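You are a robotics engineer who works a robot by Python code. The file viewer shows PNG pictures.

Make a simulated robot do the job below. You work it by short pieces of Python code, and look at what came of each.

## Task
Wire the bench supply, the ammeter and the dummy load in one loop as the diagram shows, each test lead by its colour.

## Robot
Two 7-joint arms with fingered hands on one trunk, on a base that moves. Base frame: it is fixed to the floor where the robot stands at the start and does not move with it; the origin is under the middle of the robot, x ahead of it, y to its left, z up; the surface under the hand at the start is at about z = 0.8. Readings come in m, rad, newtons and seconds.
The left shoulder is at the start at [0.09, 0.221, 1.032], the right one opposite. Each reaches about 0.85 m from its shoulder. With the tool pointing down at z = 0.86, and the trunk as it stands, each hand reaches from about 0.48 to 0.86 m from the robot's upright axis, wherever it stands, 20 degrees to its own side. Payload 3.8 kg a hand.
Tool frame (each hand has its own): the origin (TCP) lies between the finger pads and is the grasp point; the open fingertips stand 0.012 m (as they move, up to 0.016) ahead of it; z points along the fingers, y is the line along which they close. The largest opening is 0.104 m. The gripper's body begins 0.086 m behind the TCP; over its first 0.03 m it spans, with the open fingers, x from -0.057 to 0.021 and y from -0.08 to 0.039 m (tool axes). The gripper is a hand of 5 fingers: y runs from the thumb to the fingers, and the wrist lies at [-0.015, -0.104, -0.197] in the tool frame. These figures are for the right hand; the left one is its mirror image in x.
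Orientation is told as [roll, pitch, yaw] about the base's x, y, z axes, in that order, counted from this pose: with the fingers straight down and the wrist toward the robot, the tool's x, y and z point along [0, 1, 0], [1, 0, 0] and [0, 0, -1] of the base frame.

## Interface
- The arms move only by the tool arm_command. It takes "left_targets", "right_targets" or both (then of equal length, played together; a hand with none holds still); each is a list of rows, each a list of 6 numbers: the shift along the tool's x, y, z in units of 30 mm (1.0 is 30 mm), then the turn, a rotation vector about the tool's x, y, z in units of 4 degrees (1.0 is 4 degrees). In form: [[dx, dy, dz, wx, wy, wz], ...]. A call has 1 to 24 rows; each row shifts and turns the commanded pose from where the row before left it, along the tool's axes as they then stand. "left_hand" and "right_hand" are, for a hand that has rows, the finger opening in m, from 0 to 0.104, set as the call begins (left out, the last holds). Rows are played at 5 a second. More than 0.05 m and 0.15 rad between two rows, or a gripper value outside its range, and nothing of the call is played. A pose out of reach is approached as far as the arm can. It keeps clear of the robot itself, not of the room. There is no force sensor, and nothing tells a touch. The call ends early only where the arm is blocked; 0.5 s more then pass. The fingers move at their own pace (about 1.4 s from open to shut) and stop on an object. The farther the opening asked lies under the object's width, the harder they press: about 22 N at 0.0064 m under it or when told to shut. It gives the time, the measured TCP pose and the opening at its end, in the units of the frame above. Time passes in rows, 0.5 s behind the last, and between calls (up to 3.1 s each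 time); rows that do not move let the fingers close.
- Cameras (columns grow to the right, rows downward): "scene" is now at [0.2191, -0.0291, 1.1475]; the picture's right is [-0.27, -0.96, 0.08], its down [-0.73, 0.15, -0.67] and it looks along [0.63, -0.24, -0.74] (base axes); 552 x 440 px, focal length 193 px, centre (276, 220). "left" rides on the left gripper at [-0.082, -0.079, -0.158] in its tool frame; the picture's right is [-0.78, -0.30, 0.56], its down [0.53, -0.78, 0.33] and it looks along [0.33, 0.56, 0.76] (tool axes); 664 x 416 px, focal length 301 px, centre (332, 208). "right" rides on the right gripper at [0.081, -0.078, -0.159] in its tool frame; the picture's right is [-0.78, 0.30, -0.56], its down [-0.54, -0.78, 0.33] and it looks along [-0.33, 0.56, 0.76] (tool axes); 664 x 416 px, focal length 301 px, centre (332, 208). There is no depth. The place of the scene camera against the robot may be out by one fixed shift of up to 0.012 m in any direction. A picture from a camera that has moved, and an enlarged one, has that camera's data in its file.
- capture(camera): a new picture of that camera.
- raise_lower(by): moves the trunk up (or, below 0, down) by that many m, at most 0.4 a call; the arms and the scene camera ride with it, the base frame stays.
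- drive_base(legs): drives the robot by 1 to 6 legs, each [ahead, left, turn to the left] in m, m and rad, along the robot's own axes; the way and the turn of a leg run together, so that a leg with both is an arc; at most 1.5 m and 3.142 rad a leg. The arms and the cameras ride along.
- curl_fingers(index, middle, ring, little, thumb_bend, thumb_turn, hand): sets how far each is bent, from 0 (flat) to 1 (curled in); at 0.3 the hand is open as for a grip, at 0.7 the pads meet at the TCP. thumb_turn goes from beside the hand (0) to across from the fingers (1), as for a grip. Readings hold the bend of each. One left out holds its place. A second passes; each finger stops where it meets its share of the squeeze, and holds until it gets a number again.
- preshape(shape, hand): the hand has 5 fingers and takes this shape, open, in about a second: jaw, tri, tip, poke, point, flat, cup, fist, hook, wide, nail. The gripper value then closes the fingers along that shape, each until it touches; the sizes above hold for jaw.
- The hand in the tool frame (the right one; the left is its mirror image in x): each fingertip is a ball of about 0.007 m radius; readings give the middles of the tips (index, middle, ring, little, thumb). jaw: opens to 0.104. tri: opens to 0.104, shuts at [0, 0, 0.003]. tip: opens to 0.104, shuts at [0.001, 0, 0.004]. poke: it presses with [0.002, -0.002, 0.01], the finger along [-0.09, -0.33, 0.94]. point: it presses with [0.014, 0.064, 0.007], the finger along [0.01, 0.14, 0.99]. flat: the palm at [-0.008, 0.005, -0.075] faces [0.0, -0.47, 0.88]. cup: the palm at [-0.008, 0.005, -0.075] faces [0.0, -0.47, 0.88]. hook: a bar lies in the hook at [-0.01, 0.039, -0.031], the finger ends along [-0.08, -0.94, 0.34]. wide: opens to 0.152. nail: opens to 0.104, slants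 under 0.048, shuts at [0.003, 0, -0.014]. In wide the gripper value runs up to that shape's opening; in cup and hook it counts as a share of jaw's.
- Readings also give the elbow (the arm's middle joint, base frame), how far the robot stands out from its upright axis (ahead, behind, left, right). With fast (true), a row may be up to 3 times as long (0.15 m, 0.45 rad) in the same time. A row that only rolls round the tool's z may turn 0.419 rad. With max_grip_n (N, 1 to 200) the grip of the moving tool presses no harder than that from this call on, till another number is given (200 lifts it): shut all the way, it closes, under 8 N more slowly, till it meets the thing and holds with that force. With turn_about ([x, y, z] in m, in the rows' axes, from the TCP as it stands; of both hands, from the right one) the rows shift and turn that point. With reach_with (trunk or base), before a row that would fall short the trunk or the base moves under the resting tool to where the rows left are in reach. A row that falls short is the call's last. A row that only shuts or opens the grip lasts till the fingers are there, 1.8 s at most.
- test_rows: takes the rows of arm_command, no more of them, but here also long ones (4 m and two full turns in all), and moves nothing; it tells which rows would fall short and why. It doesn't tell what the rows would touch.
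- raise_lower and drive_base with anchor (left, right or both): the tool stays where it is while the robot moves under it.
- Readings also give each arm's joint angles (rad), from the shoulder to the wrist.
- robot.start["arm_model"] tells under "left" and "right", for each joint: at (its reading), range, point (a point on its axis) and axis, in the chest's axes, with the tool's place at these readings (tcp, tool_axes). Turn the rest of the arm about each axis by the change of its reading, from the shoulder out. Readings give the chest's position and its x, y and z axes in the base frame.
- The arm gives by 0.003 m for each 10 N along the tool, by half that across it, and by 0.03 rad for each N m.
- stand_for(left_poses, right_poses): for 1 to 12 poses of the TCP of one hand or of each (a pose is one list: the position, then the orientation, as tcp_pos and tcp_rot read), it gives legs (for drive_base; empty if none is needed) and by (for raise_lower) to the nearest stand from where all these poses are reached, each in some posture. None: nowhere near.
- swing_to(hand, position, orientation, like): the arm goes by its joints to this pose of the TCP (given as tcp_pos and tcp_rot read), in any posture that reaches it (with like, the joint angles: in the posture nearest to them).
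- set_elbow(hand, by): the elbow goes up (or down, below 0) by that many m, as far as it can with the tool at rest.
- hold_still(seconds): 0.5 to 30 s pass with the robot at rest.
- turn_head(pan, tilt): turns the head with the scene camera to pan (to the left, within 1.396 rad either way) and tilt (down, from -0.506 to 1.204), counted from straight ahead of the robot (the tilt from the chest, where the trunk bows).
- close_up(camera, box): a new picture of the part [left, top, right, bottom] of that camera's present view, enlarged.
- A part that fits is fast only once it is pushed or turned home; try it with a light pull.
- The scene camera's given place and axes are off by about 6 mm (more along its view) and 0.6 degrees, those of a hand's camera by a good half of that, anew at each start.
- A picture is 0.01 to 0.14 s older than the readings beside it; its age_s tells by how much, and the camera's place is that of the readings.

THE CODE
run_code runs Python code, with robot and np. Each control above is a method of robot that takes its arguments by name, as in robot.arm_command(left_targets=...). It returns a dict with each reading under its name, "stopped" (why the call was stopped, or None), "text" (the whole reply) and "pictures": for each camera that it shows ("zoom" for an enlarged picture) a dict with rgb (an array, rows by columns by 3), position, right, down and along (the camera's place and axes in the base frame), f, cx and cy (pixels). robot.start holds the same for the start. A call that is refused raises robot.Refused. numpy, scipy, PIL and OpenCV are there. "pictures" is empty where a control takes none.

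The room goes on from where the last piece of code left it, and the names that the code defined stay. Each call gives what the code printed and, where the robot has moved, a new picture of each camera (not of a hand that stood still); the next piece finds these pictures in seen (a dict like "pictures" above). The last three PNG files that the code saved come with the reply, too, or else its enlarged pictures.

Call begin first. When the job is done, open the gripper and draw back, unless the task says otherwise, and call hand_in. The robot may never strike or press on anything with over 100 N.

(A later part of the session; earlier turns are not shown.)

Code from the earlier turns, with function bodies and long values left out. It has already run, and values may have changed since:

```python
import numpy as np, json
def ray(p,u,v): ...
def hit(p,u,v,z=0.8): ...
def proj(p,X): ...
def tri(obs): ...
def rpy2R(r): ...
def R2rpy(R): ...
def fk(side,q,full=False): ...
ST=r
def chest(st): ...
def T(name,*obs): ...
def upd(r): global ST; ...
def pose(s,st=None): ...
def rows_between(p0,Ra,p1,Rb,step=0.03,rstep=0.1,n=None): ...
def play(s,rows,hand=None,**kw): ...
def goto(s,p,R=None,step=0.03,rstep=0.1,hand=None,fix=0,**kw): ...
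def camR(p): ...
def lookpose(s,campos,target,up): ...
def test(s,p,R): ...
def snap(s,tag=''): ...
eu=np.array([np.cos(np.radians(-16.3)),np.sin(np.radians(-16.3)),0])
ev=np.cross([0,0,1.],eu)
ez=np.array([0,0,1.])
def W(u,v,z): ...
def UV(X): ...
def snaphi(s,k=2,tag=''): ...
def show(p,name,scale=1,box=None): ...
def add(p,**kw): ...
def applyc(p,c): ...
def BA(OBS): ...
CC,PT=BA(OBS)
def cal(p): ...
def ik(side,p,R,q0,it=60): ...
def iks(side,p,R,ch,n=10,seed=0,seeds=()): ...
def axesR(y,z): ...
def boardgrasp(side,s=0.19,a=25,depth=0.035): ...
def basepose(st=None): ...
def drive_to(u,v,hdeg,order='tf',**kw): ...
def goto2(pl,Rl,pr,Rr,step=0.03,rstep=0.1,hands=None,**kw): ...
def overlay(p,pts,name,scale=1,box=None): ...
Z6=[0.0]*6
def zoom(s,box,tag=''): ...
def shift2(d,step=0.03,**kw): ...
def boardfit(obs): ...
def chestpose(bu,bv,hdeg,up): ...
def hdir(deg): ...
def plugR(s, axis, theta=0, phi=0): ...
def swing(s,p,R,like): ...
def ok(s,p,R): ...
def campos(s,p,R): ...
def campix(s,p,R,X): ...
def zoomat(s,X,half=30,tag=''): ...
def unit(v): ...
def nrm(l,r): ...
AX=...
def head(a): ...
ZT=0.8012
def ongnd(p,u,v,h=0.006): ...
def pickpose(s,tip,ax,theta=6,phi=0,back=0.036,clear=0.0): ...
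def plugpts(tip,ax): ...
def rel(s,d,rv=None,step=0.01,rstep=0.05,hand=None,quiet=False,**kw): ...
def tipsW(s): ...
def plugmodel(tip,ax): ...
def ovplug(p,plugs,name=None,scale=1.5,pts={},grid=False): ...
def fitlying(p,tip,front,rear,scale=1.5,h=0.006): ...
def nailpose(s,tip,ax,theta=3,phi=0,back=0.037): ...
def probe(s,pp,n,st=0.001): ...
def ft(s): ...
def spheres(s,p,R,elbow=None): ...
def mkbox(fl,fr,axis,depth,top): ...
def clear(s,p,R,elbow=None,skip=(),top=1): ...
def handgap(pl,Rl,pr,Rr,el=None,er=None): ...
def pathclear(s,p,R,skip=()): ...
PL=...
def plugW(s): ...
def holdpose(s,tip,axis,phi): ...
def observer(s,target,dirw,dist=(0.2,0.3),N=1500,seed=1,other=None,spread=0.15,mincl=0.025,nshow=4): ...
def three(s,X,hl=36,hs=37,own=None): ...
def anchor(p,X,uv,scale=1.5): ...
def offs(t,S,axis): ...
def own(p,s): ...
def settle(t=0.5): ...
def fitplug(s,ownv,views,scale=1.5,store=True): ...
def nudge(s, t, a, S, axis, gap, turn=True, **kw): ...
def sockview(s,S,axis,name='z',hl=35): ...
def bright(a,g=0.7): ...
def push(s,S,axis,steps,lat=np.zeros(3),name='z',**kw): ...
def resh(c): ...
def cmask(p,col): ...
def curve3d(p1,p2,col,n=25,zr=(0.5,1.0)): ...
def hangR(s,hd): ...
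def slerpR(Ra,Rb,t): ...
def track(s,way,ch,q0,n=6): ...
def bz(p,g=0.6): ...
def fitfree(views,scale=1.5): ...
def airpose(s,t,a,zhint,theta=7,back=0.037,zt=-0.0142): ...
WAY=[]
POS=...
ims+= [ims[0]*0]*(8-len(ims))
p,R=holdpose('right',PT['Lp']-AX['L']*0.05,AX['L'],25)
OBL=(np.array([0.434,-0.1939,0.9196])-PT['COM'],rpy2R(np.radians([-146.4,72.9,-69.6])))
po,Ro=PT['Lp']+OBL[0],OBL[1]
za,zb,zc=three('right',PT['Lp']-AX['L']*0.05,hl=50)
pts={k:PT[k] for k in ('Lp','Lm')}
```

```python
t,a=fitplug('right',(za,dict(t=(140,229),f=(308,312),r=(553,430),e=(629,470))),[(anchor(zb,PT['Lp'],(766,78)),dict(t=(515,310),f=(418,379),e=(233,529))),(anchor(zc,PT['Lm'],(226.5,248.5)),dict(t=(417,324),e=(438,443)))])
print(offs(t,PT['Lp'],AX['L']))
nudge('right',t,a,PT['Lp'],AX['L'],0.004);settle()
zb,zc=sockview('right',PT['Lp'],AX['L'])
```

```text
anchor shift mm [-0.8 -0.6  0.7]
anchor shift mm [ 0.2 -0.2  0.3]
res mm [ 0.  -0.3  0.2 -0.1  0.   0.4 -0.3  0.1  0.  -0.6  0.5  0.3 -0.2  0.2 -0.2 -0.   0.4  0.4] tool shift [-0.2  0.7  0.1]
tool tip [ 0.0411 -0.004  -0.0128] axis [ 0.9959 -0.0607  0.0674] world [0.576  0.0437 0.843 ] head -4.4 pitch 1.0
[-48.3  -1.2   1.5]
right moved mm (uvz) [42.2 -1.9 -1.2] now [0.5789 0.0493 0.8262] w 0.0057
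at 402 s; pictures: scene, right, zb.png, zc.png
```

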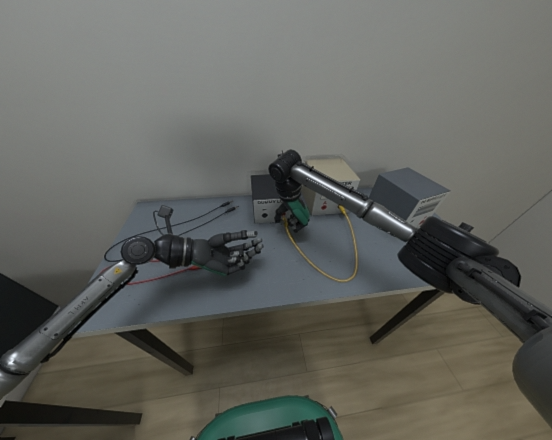

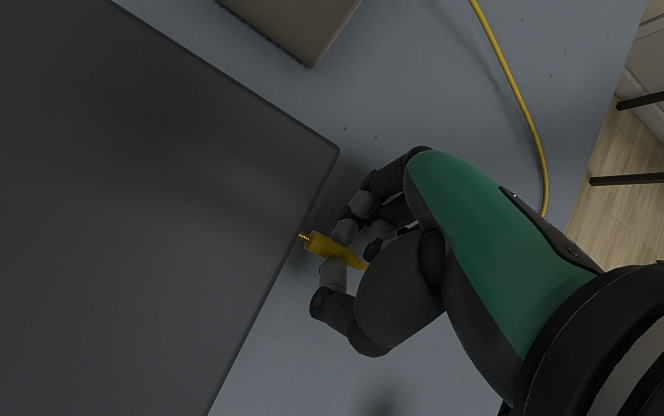

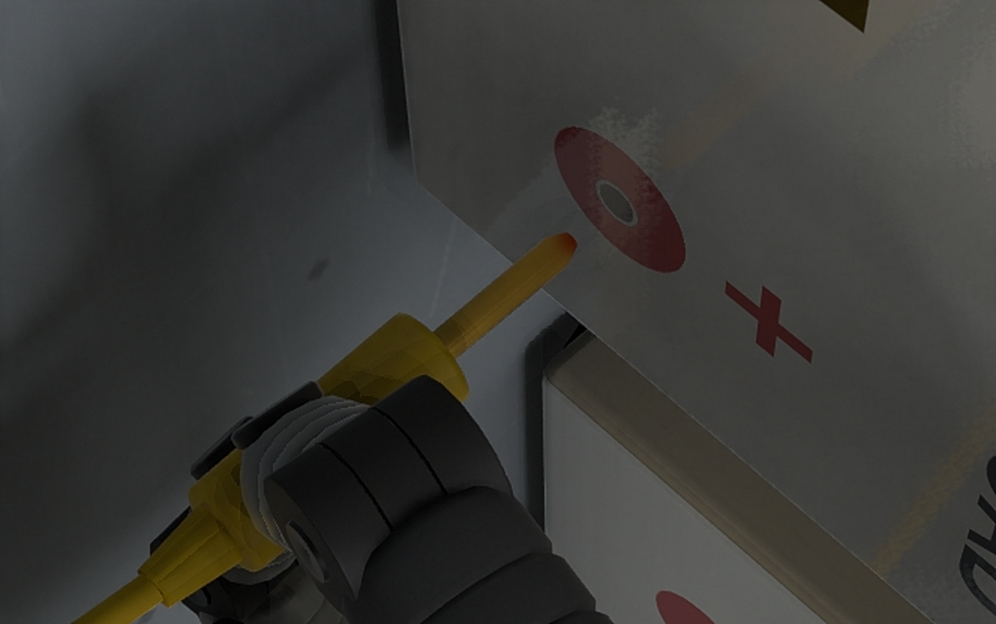

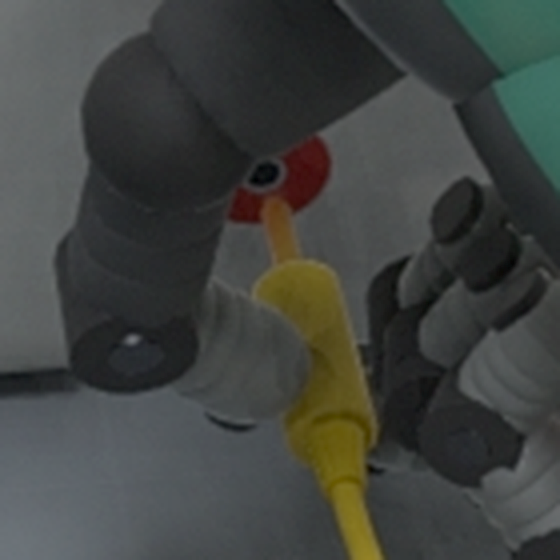

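```python
def fine(s,S,axis,zb,sb,db,zc,sc,dc,gap=0.0008,turn=False):
    t,a=fitplug(s,None,[(anchor(zb,S,sb),db),(anchor(zc,S,sc),dc)]); print('offset',offs(t,S,axis))
    nudge(s,t,a,S,axis,gap,turn=turn);settle(); return sockview(s,S,axis)
zb,zc=fine('right',PT['Lp'],AX['L'],zb,(617,203),dict(t=(573,238),f=(437,348),e=(151,588)),zc,(264,175),dict(t=(274,199),e=(344,486)))
```

```text
anchor shift mm [-0.7 -0.5  0.5]
anchor shift mm [ 0.4 -0.2  0.5]
res mm [ 0.2 -0.2 -0.3  0.6  0.7 -0.4 -0.1  0.3  0.   0.4] tool shift [0. 0. 0.]
tool tip [ 0.0411 -0.004  -0.0128] axis [ 0.9959 -0.0607  0.0674] world [0.6192 0.0432 0.8411] head -2.0 pitch 0.4
offset [-5.1 -0.4 -0.4]
right moved mm (uvz) [4.4 1.3 0. ] now [0.5835 0.0505 0.8262] w 0.0057
at 403 s; pictures: scene, right, zb.png, zc.png
```

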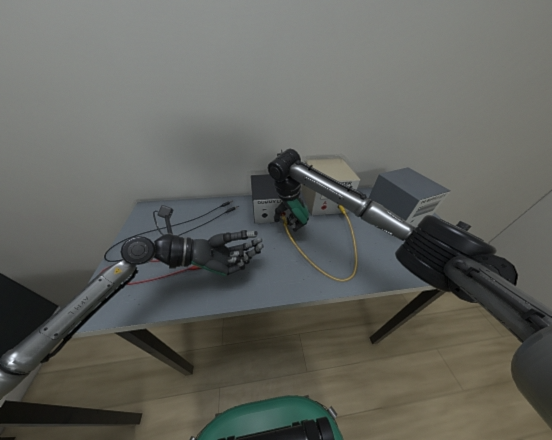

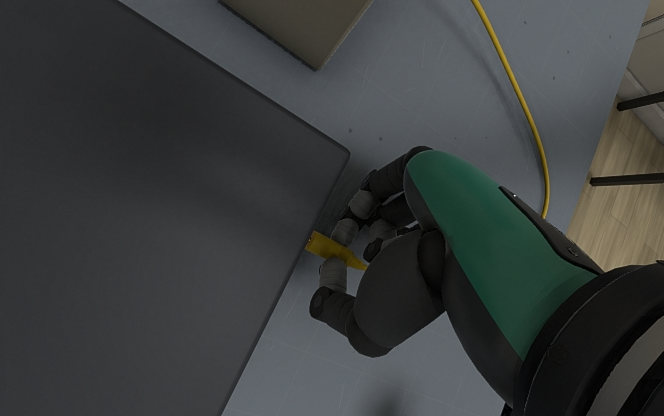

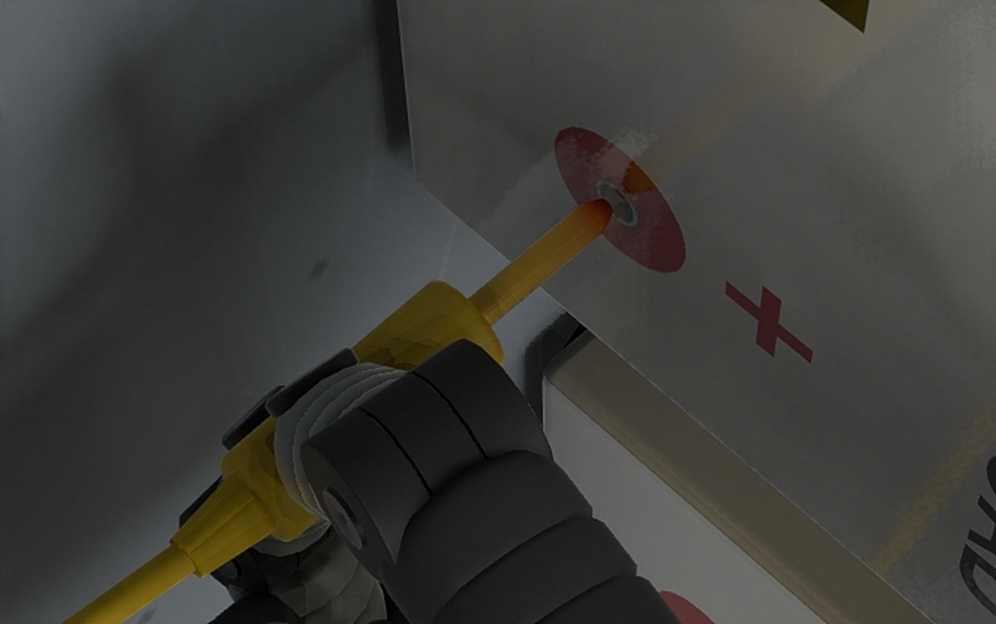

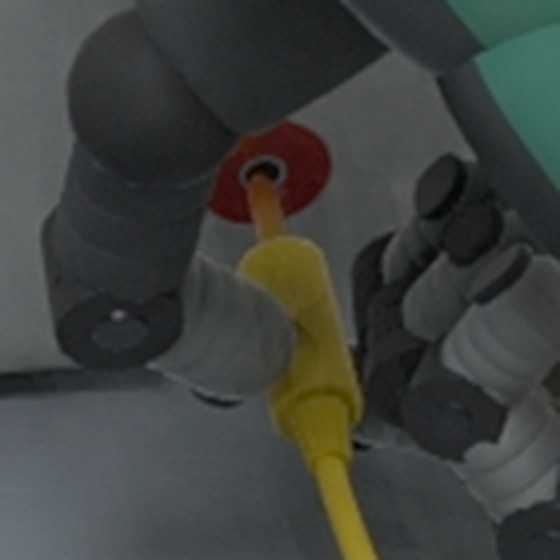

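```python
push('right',PT['Lp'],AX['L'],[0.001,0.002,0.002,0.003],lat=-ev*0.0005+ez*0.0003)
```

```text
0 tip by readings [ 0.3 -0.2  0.1] 0.0057 [[4.3, 8.7, -12.3], [2.6, -13.7, -15.6]]
1 tip by readings [ 1.9 -0.1  0.3] 0.0057 [[4.3, 8.7, -12.3], [2.6, -13.7, -15.6]]
2 tip by readings [ 4.2  1.  -0.9] 0.0057 [[4.3, 8.7, -12.3], [2.6, -13.7, -15.6]]
3 tip by readings [5.5 1.  0.2] 0.0057 [[4.3, 8.7, -12.3], [2.6, -13.7, -15.6]]
at 406 s; pictures: scene, right, z.png
```

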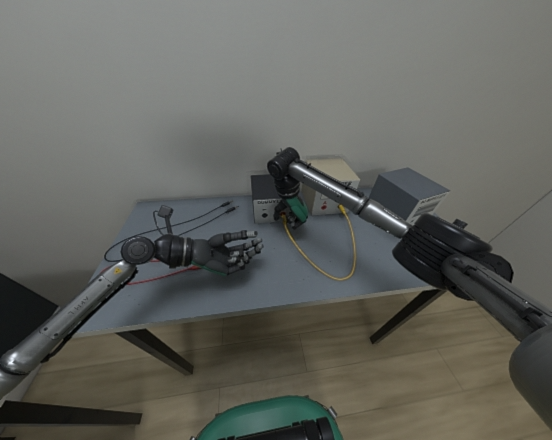

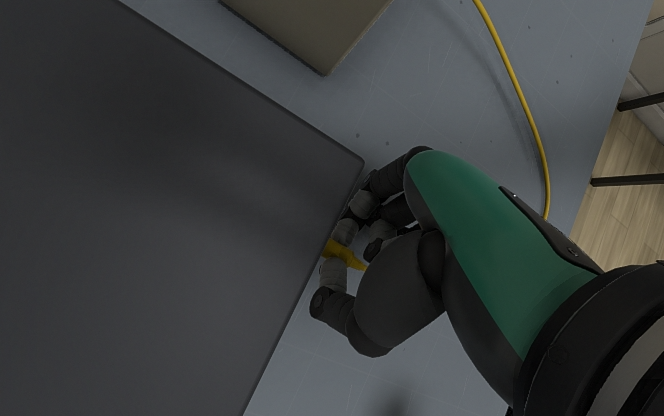

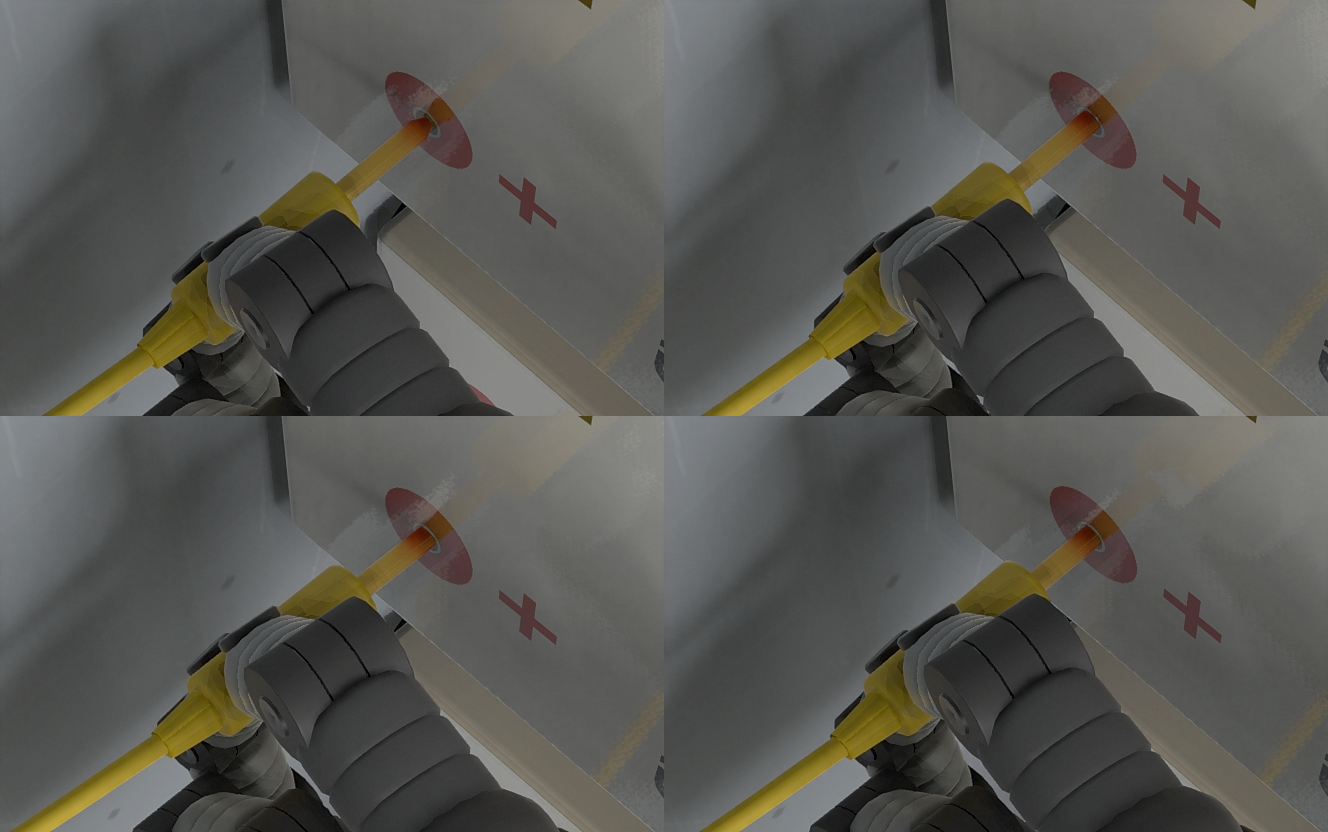

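```python
play('right',[Z6]*3,hand=0.0,max_grip_n=12)
push('right',PT['Lp'],AX['L'],[0.003,0.003,0.003,0.003,0.002,0.002])
```

```text
0 tip by readings [ 9.4  1.1 -1. ] 0.0032 [[2.9, 7.9, -12.3], [1.8, -12.5, -15.0]]
1 tip by readings [12.8 -0.9 -2.5] 0.0042 [[11.0, 5.5, -14.6], [2.8, -12.5, -16.6]]
2 tip by readings [14.8  0.6 -0.5] 0.0043 [[3.8, 6.0, -14.0], [1.8, -11.9, -15.7]]
3 tip by readings [16.7 -1.   0.8] 0.0043 [[5.4, 6.6, -13.0], [3.5, -11.8, -16.3]]
4 tip by readings [17.   1.  -0.1] 0.0043 [[5.4, 6.6, -13.0], [3.5, -11.8, -16.3]]
5 tip by readings [20.9  0.7 -0.8] 0.0043 [[5.4, 6.6, -13.0], [3.5, -11.8, -16.3]]
at 412 s; pictures: scene, right, z.png
```

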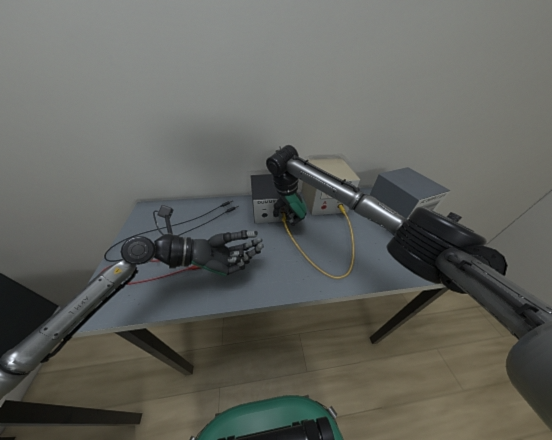

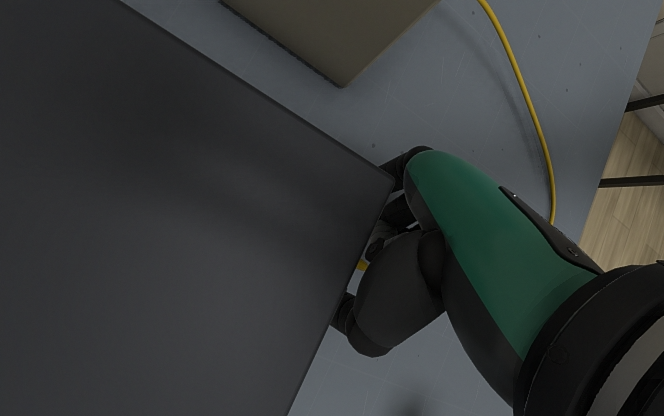

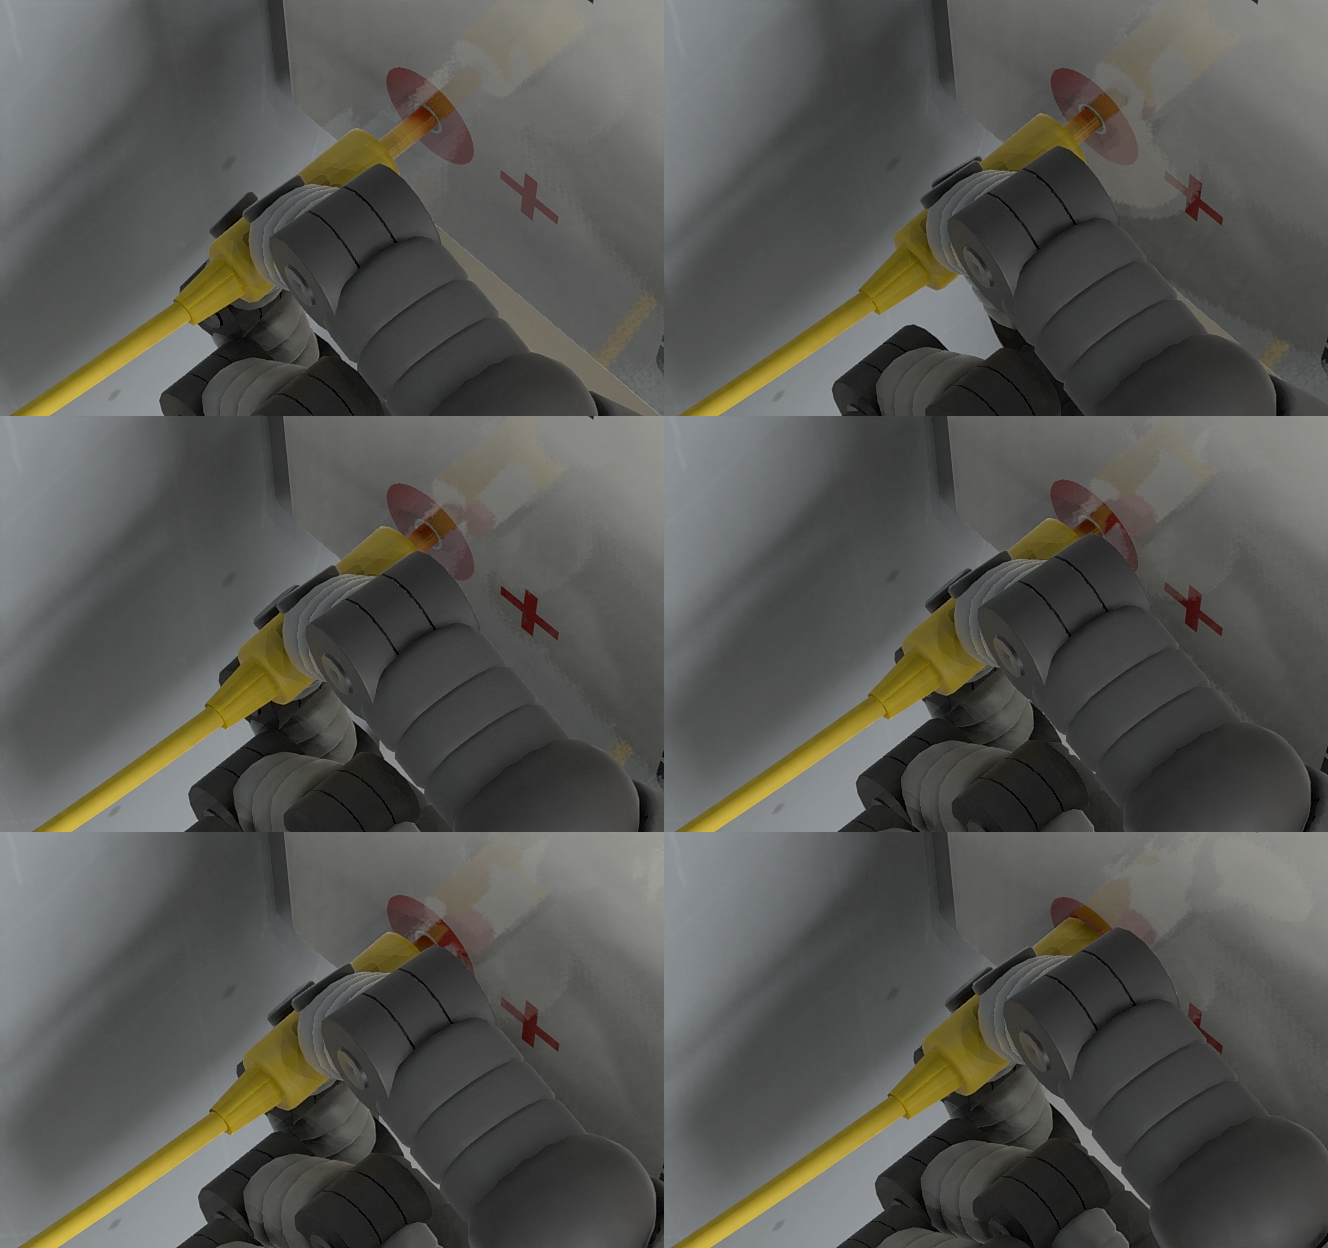

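```python
push('right',PT['Lp'],AX['L'],[0.001,-0.006,0.006,-0.002])
```

```text
0 tip by readings [19.9  1.9  0.9] 0.0043 [[5.4, 6.6, -13.0], [3.5, -11.8, -16.3]]
1 tip by readings [19.3  1.4 -1. ] 0.0038 [[8.1, 7.1, -12.8], [5.0, -12.8, -14.9]]
2 tip by readings [21.5  1.5  0.2] 0.0037 [[3.8, 7.3, -13.2], [4.0, -12.7, -14.8]]
3 tip by readings [21.2  1.3  0.2] 0.0037 [[3.8, 7.3, -13.2], [4.0, -12.7, -14.8]]
at 416 s; pictures: scene, z.png
```

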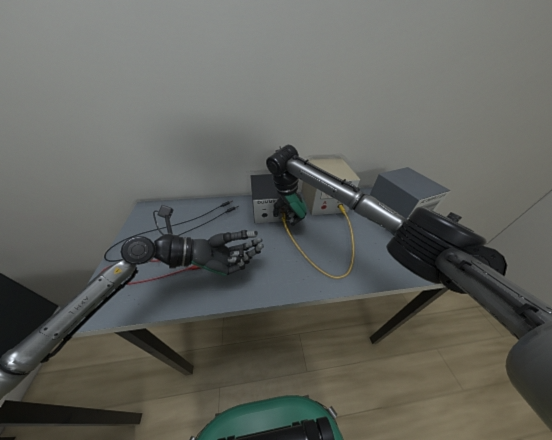

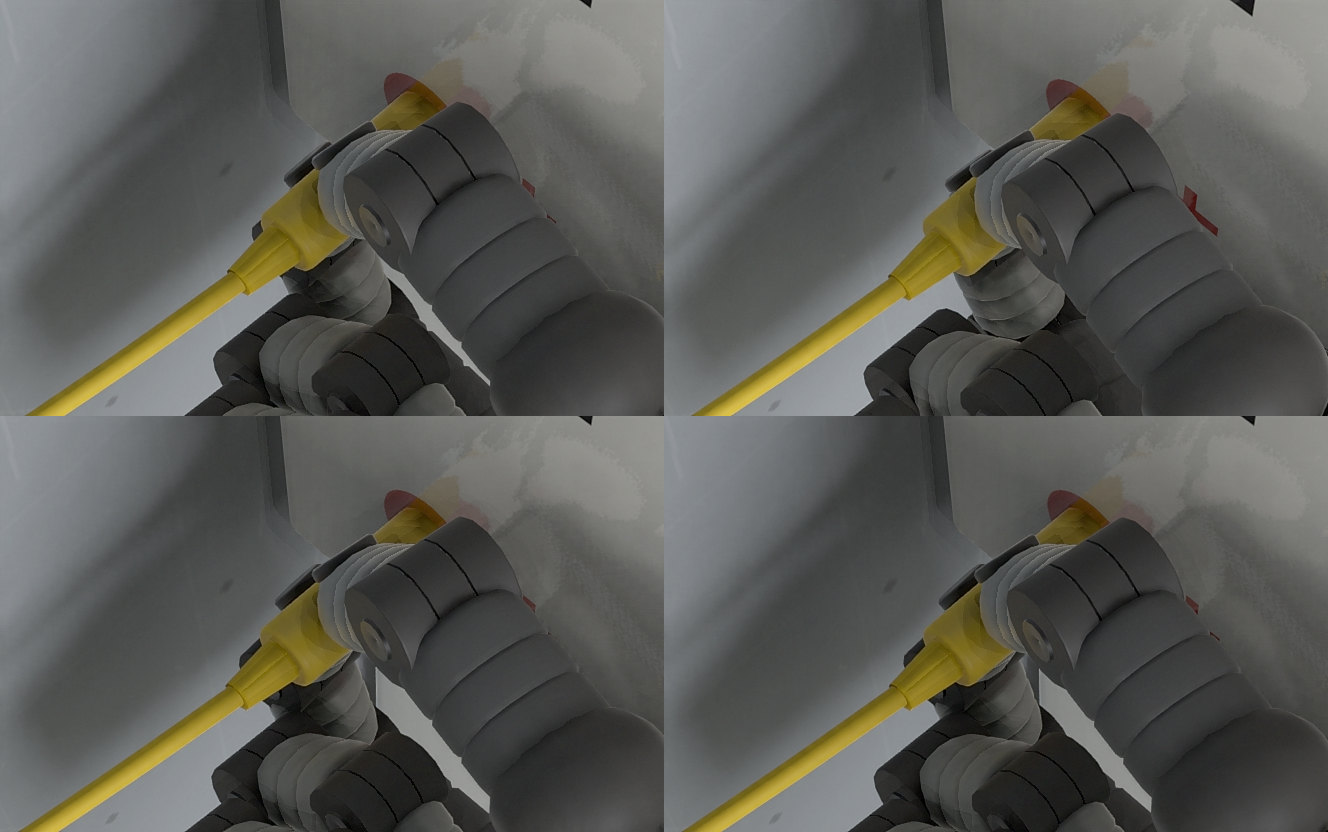

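```python
def release(s,axis):
    play(s,[Z6]*5,hand=0.028)
    p,R=pose(s)
    rel(s,-axis*0.005,step=0.003,quiet=True)
    rel(s,-R[:,2]*0.035-axis*0.005,step=0.006,quiet=True)
    rel(s,ez*0.04-axis*0.05,step=0.015)
release('right',AX['L'])
zb=zoomat('left',PT['Lp']-AX['L']*0.02,35);ovplug(bz(zb),[],'zb')
goto('left',W(0.42,0.30,1.0),plugR('left',hdir(-70),10,10),step=0.02)
goto('right',W(0.45,-0.12,1.03),plugR('right',hdir(50),10,15),step=0.02)
sc=snaphi('scene',2);show(sc,'s',1.4,(80,280,1040,700))
```

```text
right moved mm (uvz) [-52.5   3.5  41. ] now [0.5424 0.038  0.898 ] w 0.028
left at [0.485  0.1671 1.0014] rpy [-10.  10.   4.] err mm [-2.3 -3.   1.4] deg 0.25 w 0.0309
right at [ 0.4006 -0.2413  1.0296] rpy [ 10.   15.3 -56.3] err mm [ 2.4  0.2 -0.4] deg 0.3 w 0.028
at 429 s; pictures: scene, right, left, zb.png, s.png
```

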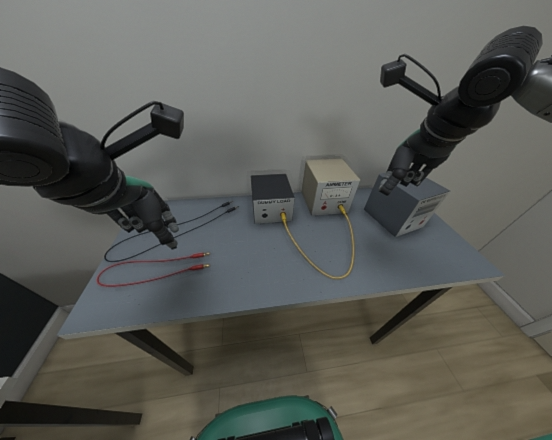

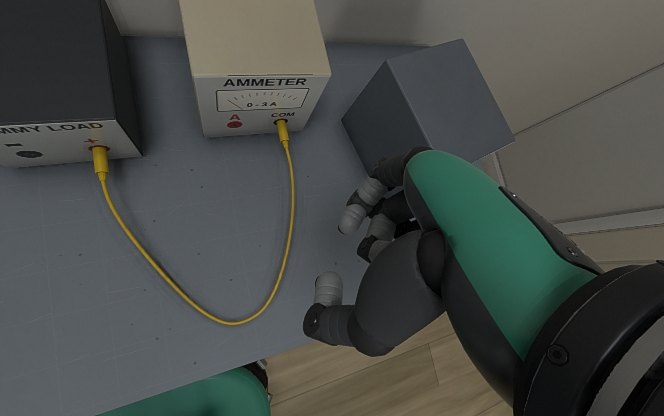

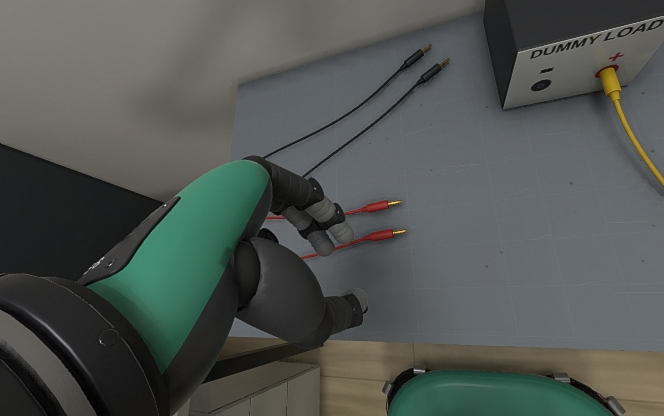

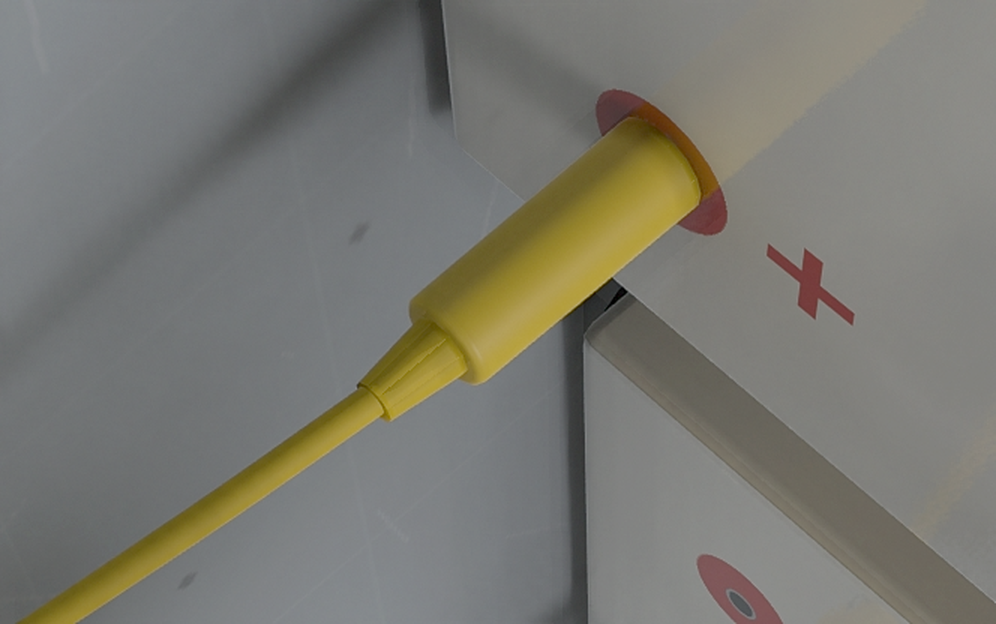

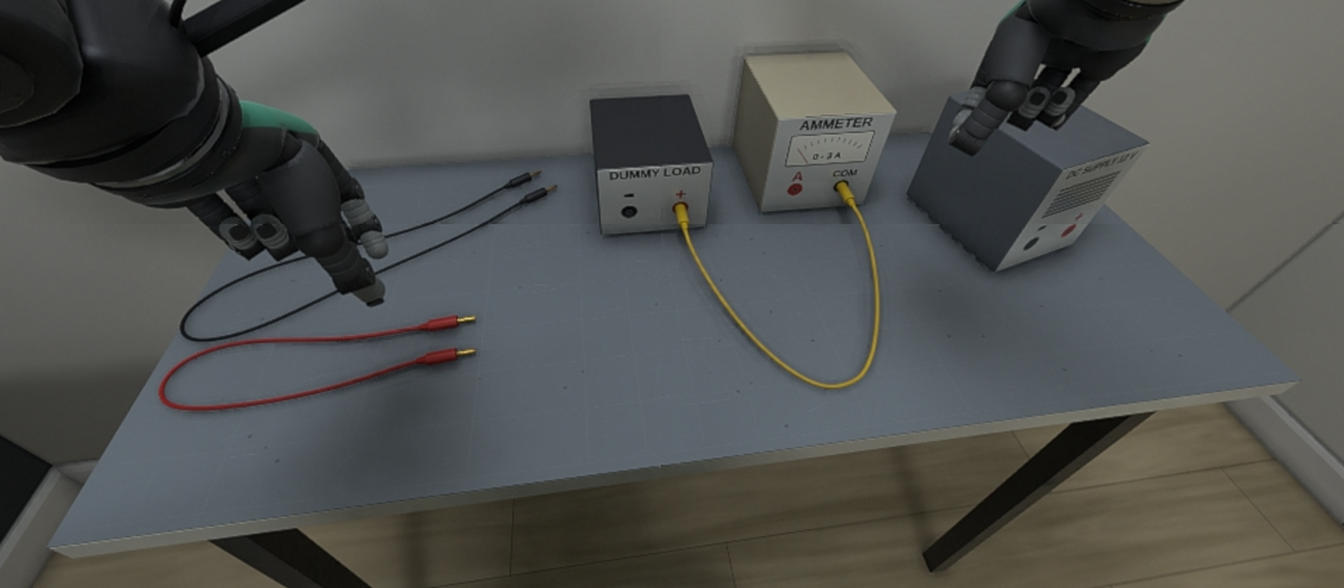

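```python
print(ST['left_joint angles'],ST['right_joint angles'])
drive_to(-0.01,0.09,-1.7)
tr2=PT['r2'].copy();tr2[2]=ZT+0.006;ar2=unit((PT['r2']-PT['r2f'])*[1,1,0]);tr1=PT['r1'].copy();tr1[2]=ZT+0.006;ar1=unit((PT['r1']-PT['r1r'])*[1,1,0]);print(head(ar2),head(ar1))
pp_,PR_=pickpose('left',tr2,ar1,theta=3,back=0.034,clear=0.0015)
print(pathclear('left',pp_+ez*0.05,PR_),test('left',pp_,PR_)[:100])
goto('left',pp_+ez*0.05,PR_,step=0.02,hand=0.022);settle()
z=zoomat('left',(tr1+tr2)/2-ar1*0.03,60);ovplug(bz(z,0.8),[(tr1,ar1),(tr2,ar2)],'z')
```

```text
[1.41, 0.942, -0.977, 2.346, -1.981, 1.834, -1.487] [1.642, 1.321, -1.129, 2.108, 1.37, -1.696, 1.478]
base [-0.011   0.0896 -1.5763]
-84.44352308795104 -84.537378884094
((0.0661, 'table', 'idx'), (0.235, 'cam', 'cam')) every row is in reach
left fingertips at the last pose, as now bent (base frame): [[0.57, 0.148, 0.8
left at [0.5502 0.1615 0.8628] rpy [ -3.    0.3 -11.1] err mm [ 1.6  2.9 -1.4] deg 0.36 w 0.0204
at 434 s; pictures: scene, right, left, z.png
```

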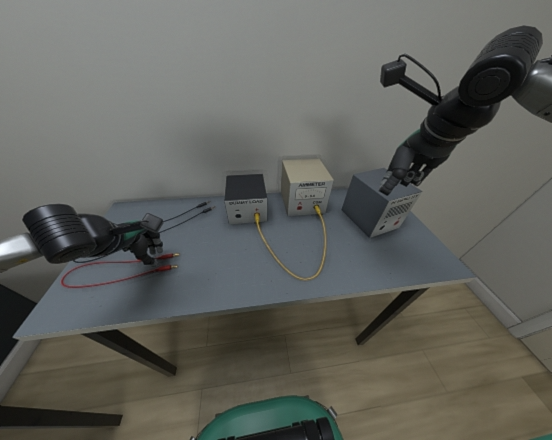

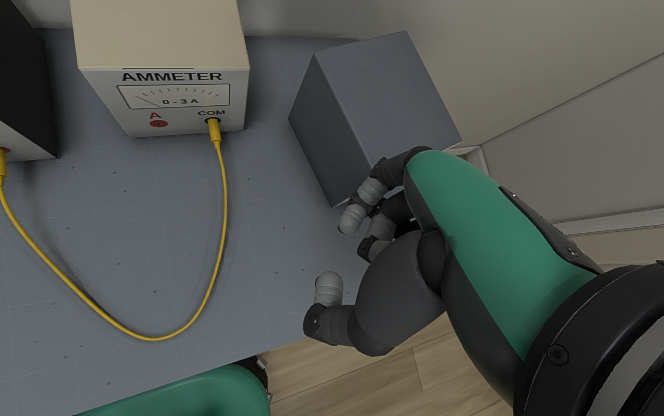

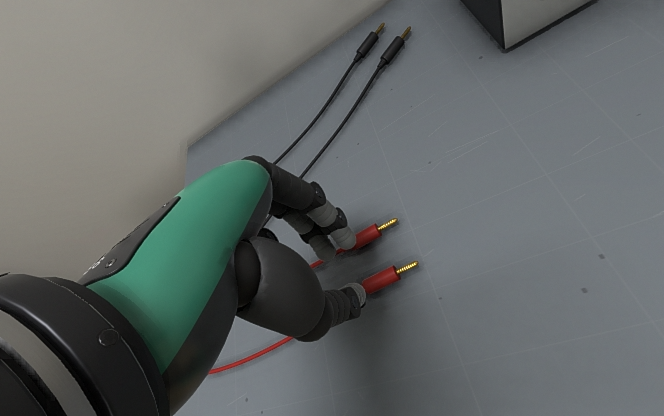

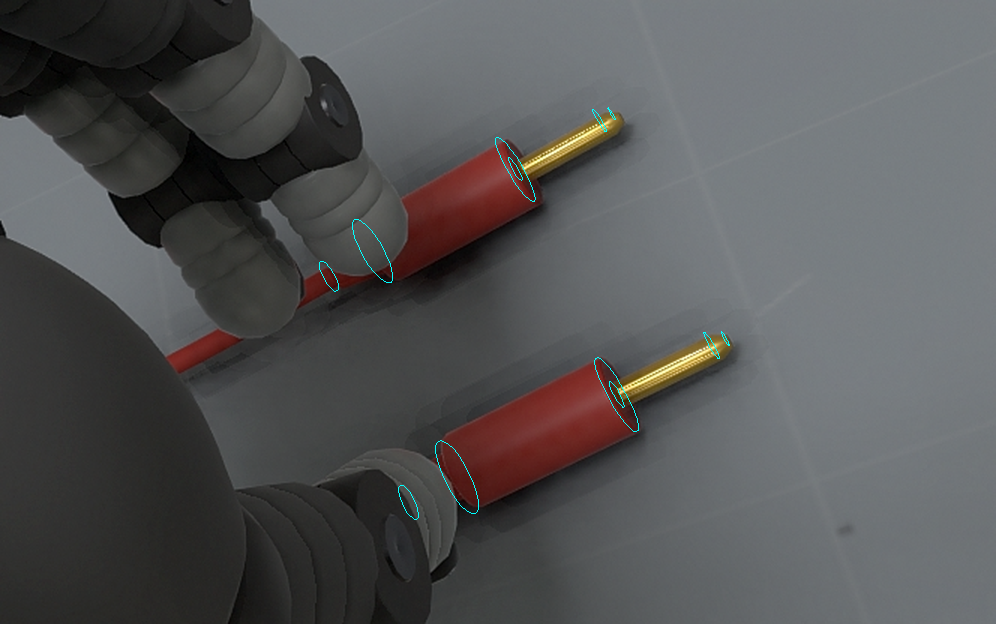

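```python
def spread(s,pp_,PR_,sign):
    y=PR_[:,1]*[1,1,0]; y=unit(y)*sign
    goto(s,pp_+ez*0.02,PR_,step=0.01)
    goto(s,pp_,PR_,step=0.005)
    for k in range(3): rel(s,y*0.0045,hand=0.022+0.009*(k+1),step=0.002,quiet=True)
    rel(s,-y*0.007+ez*0.004,hand=0.038,step=0.003,quiet=True)
    rel(s,ez*0.04-y*0.006,step=0.01)
    upd(robot.preshape(shape='nail',hand=s)); play(s,[Z6]*6,hand=0.022)
spread('left',pp_,PR_,+1)
z=zoomat('left',tr2-ar1*0.03+eu*0.015,60);ovplug(bz(z,0.8),[(tr2,ar2)],'z')
```

```text
left at [0.5483 0.1586 0.8348] rpy [ -3.   -0.2 -10.6] err mm [-0.3  0.   0.6] deg 0.3 w 0.0204
left at [0.5492 0.1577 0.8151] rpy [ -2.9   0.1 -10.9] err mm [ 0.6 -0.9  0.9] deg 0.14 w 0.0204
left moved mm (uvz) [-6.2  0.2 39. ] now [0.4836 0.3043 0.857 ] w 0.0367
at 446 s; pictures: scene, left, z.png
```

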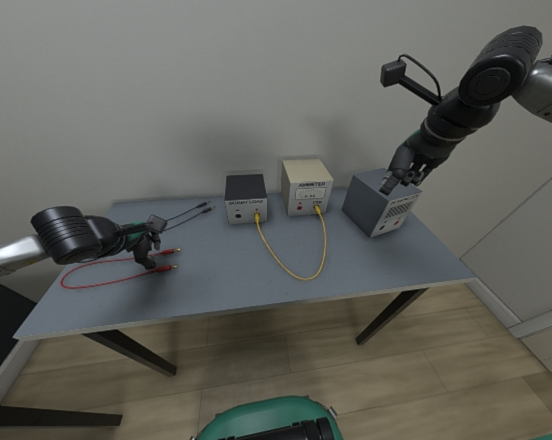

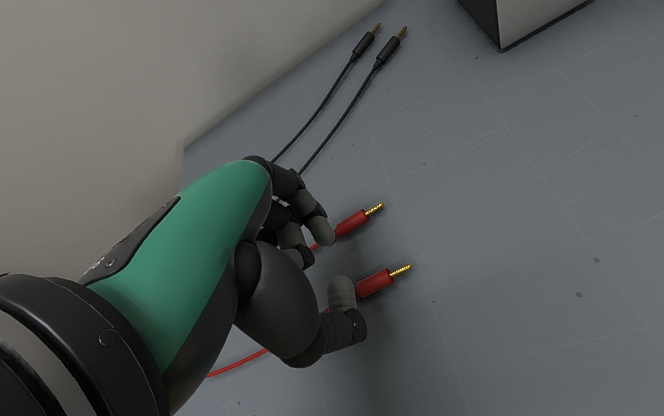

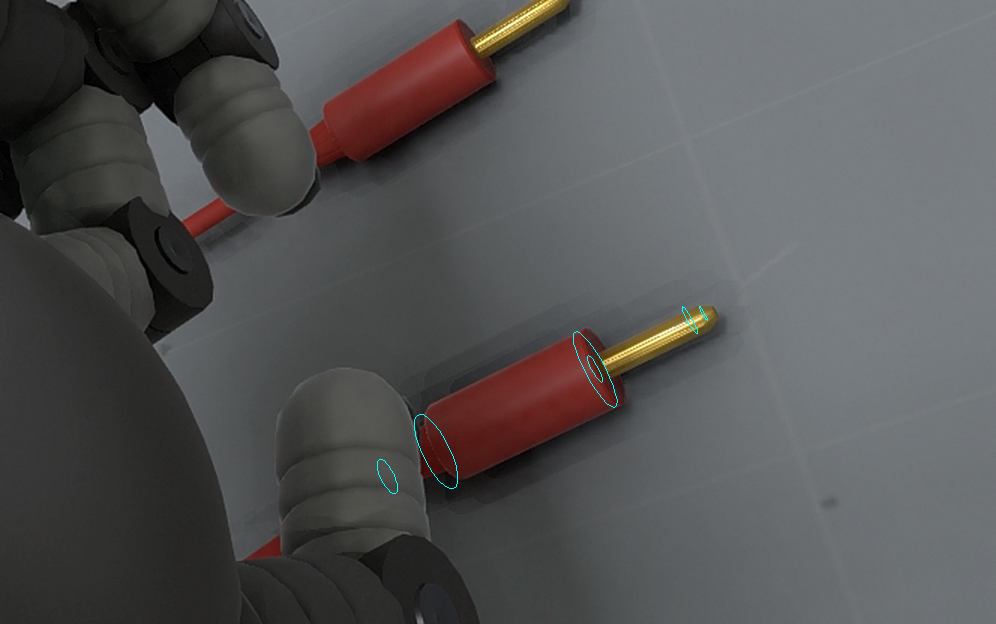

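```python
t_,a_=fitlying(z,(717,313),(604,367),(445,444)); tr2=(tr2+t_*2)/3; ar2=unit(ar2+a_)
def ownbox(s): return [260,190,420,290] if s=='right' else [244,190,404,290]
def naildown(s,tip,ax,**kw):
    pp,PR=nailpose(s,tip,ax,**kw)
    goto(s,pp+ez*0.025,PR,step=0.01); settle()
    e1=pose(s)[0]-(pp+ez*0.025); rel(s,-e1-ez*0.016,step=0.005,quiet=True); settle()
    e2=pose(s)[0]-(pp+ez*0.009); print('err',UV(e1),UV(e2)); rel(s,-e2*0.6-ez*0.007,step=0.003,quiet=True)
    probe(s,pp,5); return pp,PR
pp,PR=naildown('left',tr2,ar2)
z=zoom('left',ownbox('left'));show(bz(z,0.8),'z',1.5)
```

```text
lens 0.01843851741775452 0.02762276516594601 tip [0.4846 0.2704 0.8072] head -85.96045368554371
left at [0.5485 0.1629 0.8208] rpy [ -3.    0.  -11.5] err mm [-0.7  0.7  1.7] deg 0.06 w 0.0223
err [-0.001   0.0004  0.0018] [ 0.0015  0.0005 -0.0001]
0 [-0.9  0.2  0.6] [ 7.7 39.7  8.9] [[-3.1, 18.1, -14.1], [8.8, -4.3, -46.7], [-2.7, -19.0, -15.2]]
1 [ 0.5  0.7 -1.2] [ 5.9 37.9  7.1] [[-3.1, 18.1, -14.1], [8.8, -4.3, -46.7], [-2.7, -19.0, -15.2]]
2 [ 0.6  0.6 -1.3] [ 5.8 37.8  7. ] [[-3.1, 18.1, -14.1], [8.8, -4.3, -46.7], [-2.7, -19.0, -15.2]]
3 [ 0.2  0.6 -1.7] [ 5.4 37.4  6.5] [[-3.1, 18.1, -14.1], [8.8, -4.3, -46.7], [-2.7, -19.0, -15.2]]
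4 [ 0.1 -1.1 -2.3] [ 4.8 36.8  5.9] [[-3.1, 18.1, -14.1], [8.8, -4.3, -46.7], [-2.7, -19.0, -15.2]]
at 453 s; pictures: scene, left, z.png
```

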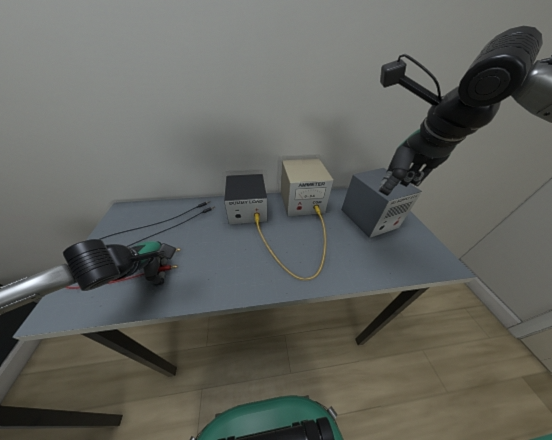

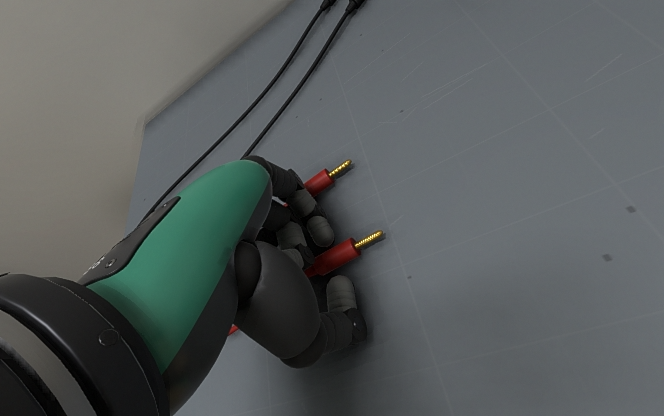

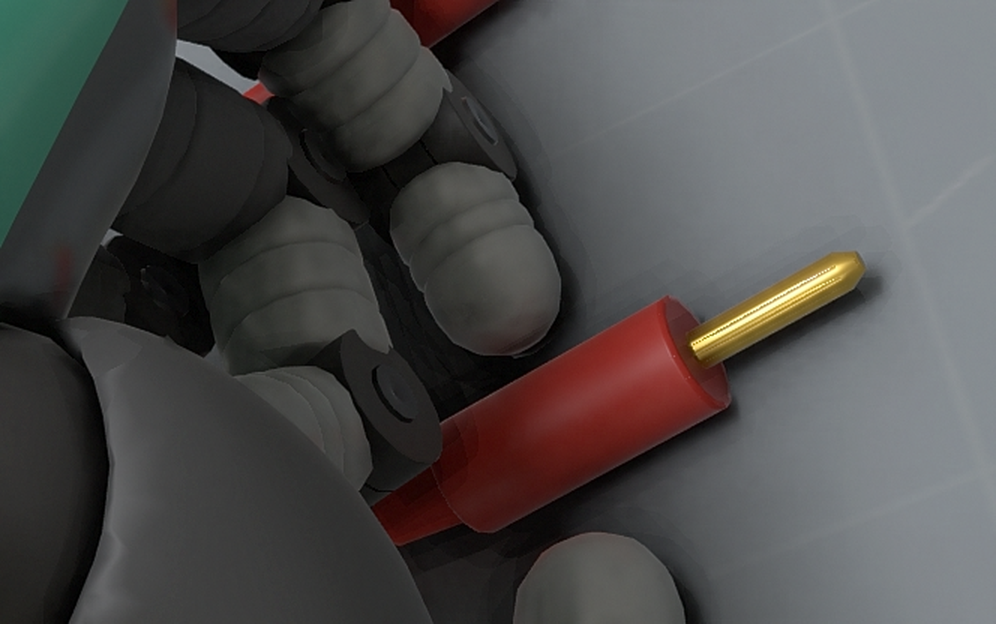

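```python
def ownbox(s): return [260,190,420,290] if s=='right' else [250,200,410,300]
def naillift(s):
    r=play(s,[Z6],hand=0.0,max_grip_n=5); r=play(s,[Z6]*3); print(r[s+'_width'],ft(s))
    i1=zoom(s,ownbox(s))['rgb']
    rel(s,ez*0.04,step=0.008); print(ft(s))
    i2=zoom(s,ownbox(s))['rgb']; show(bright(np.hstack([i1,i2]),0.8),'z',1.2)
naillift('left')
```

```text
0.0085 [[-3.4, 10.4, -15.3], [8.9, -3.9, -54.6], [-3.1, -13.0, -16.4]]
left moved mm (uvz) [ 0.6  1.  39.4] now [0.4838 0.3109 0.8312] w 0.0082
[[-4.1, 9.9, -13.4], [9.8, -2.6, -57.3], [-3.1, -13.1, -14.9]]
at 456 s; pictures: scene, left, z.png
```

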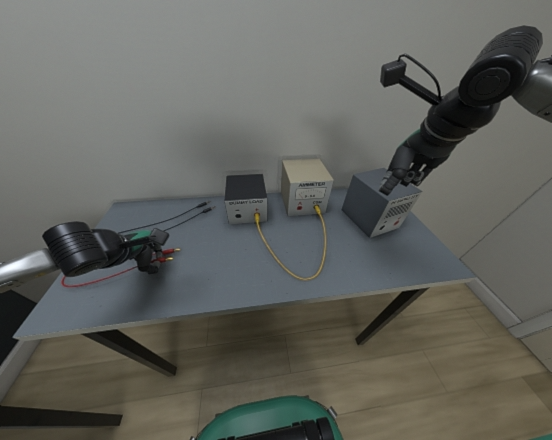

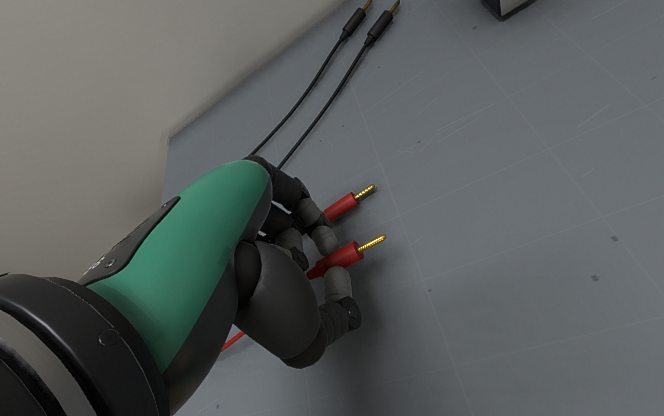

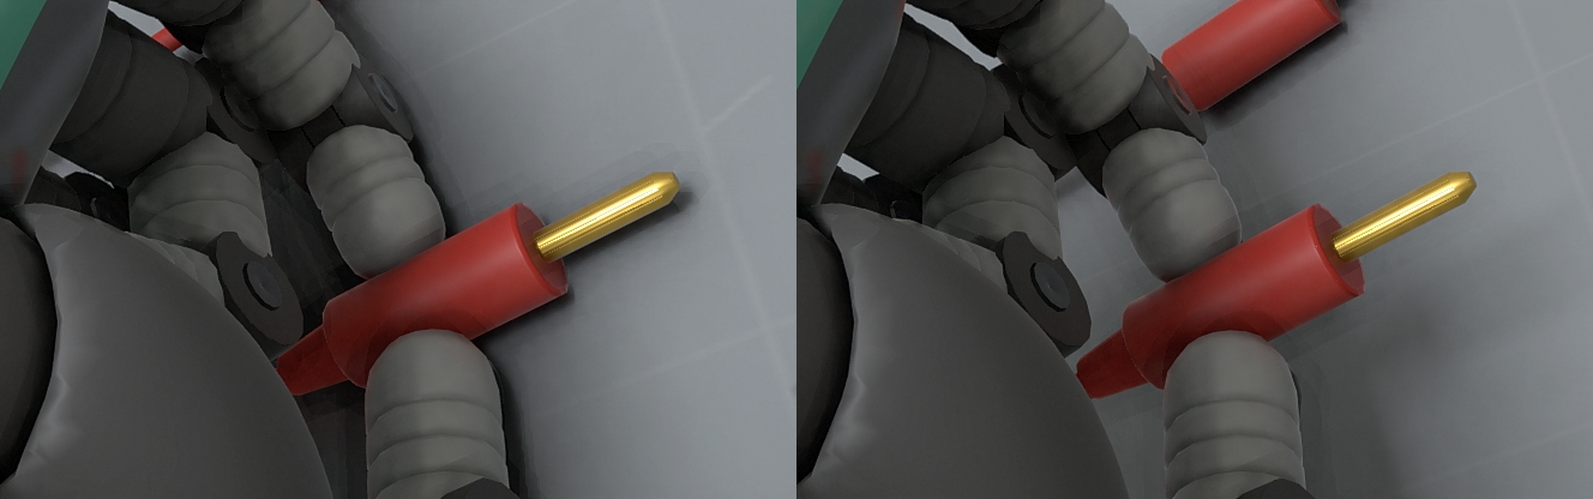

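```python
PL['left']=(np.array([-0.0405,-0.003,-0.0115]),unit([-0.997,-0.04,0.06]))
goto('right',W(0.36,-0.38,1.08),plugR('right',hdir(50),10,15),step=0.025)
def scn(box=(20,140,532,340)): 
    z=zoom('scene',box); return z
ims=[]
p,R=holdpose('left',W(0.475,0.10,0.875),hdir(-88),8);print(pathclear('left',p,R),test('left',p,R)[:60])
goto('left',p,R,step=0.01);ims.append(snap('scene')['rgb'][130:350])
upd(robot.turn_head(pan=0.15,tilt=0.6))
drive_to(-0.03,-0.05,-1.7);ims.append(snap('scene')['rgb'][130:350])
drive_to(-0.05,-0.19,-1.7);ims.append(snap('scene')['rgb'][130:350])
print(UV(plugW('left')[0]),ST['left_width'])
show(np.vstack(ims),'s',1.8)
```

```text
right at [ 0.2373 -0.4668  1.0819] rpy [ 10.   15.4 -56.3] err mm [-1.6 -1.   1.9] deg 0.36 w 0.028
((0.0358, 'table', 'idx'), (0.38, 'cam', 'cam')) every row is in reach
left fingertips at the last pose, as n
left at [0.4933 0.0014 0.8604] rpy [ -3.3   8.  -12.2] err mm [ 0.   0.  -0.6] deg 0.27 w 0.0082
base [-0.0279 -0.0516 -1.3471]
base [-0.0513 -0.1916 -1.6909]
[ 0.4324 -0.1838  0.8756] 0.0082
at 468 s; pictures: scene, right, left, s.png
```

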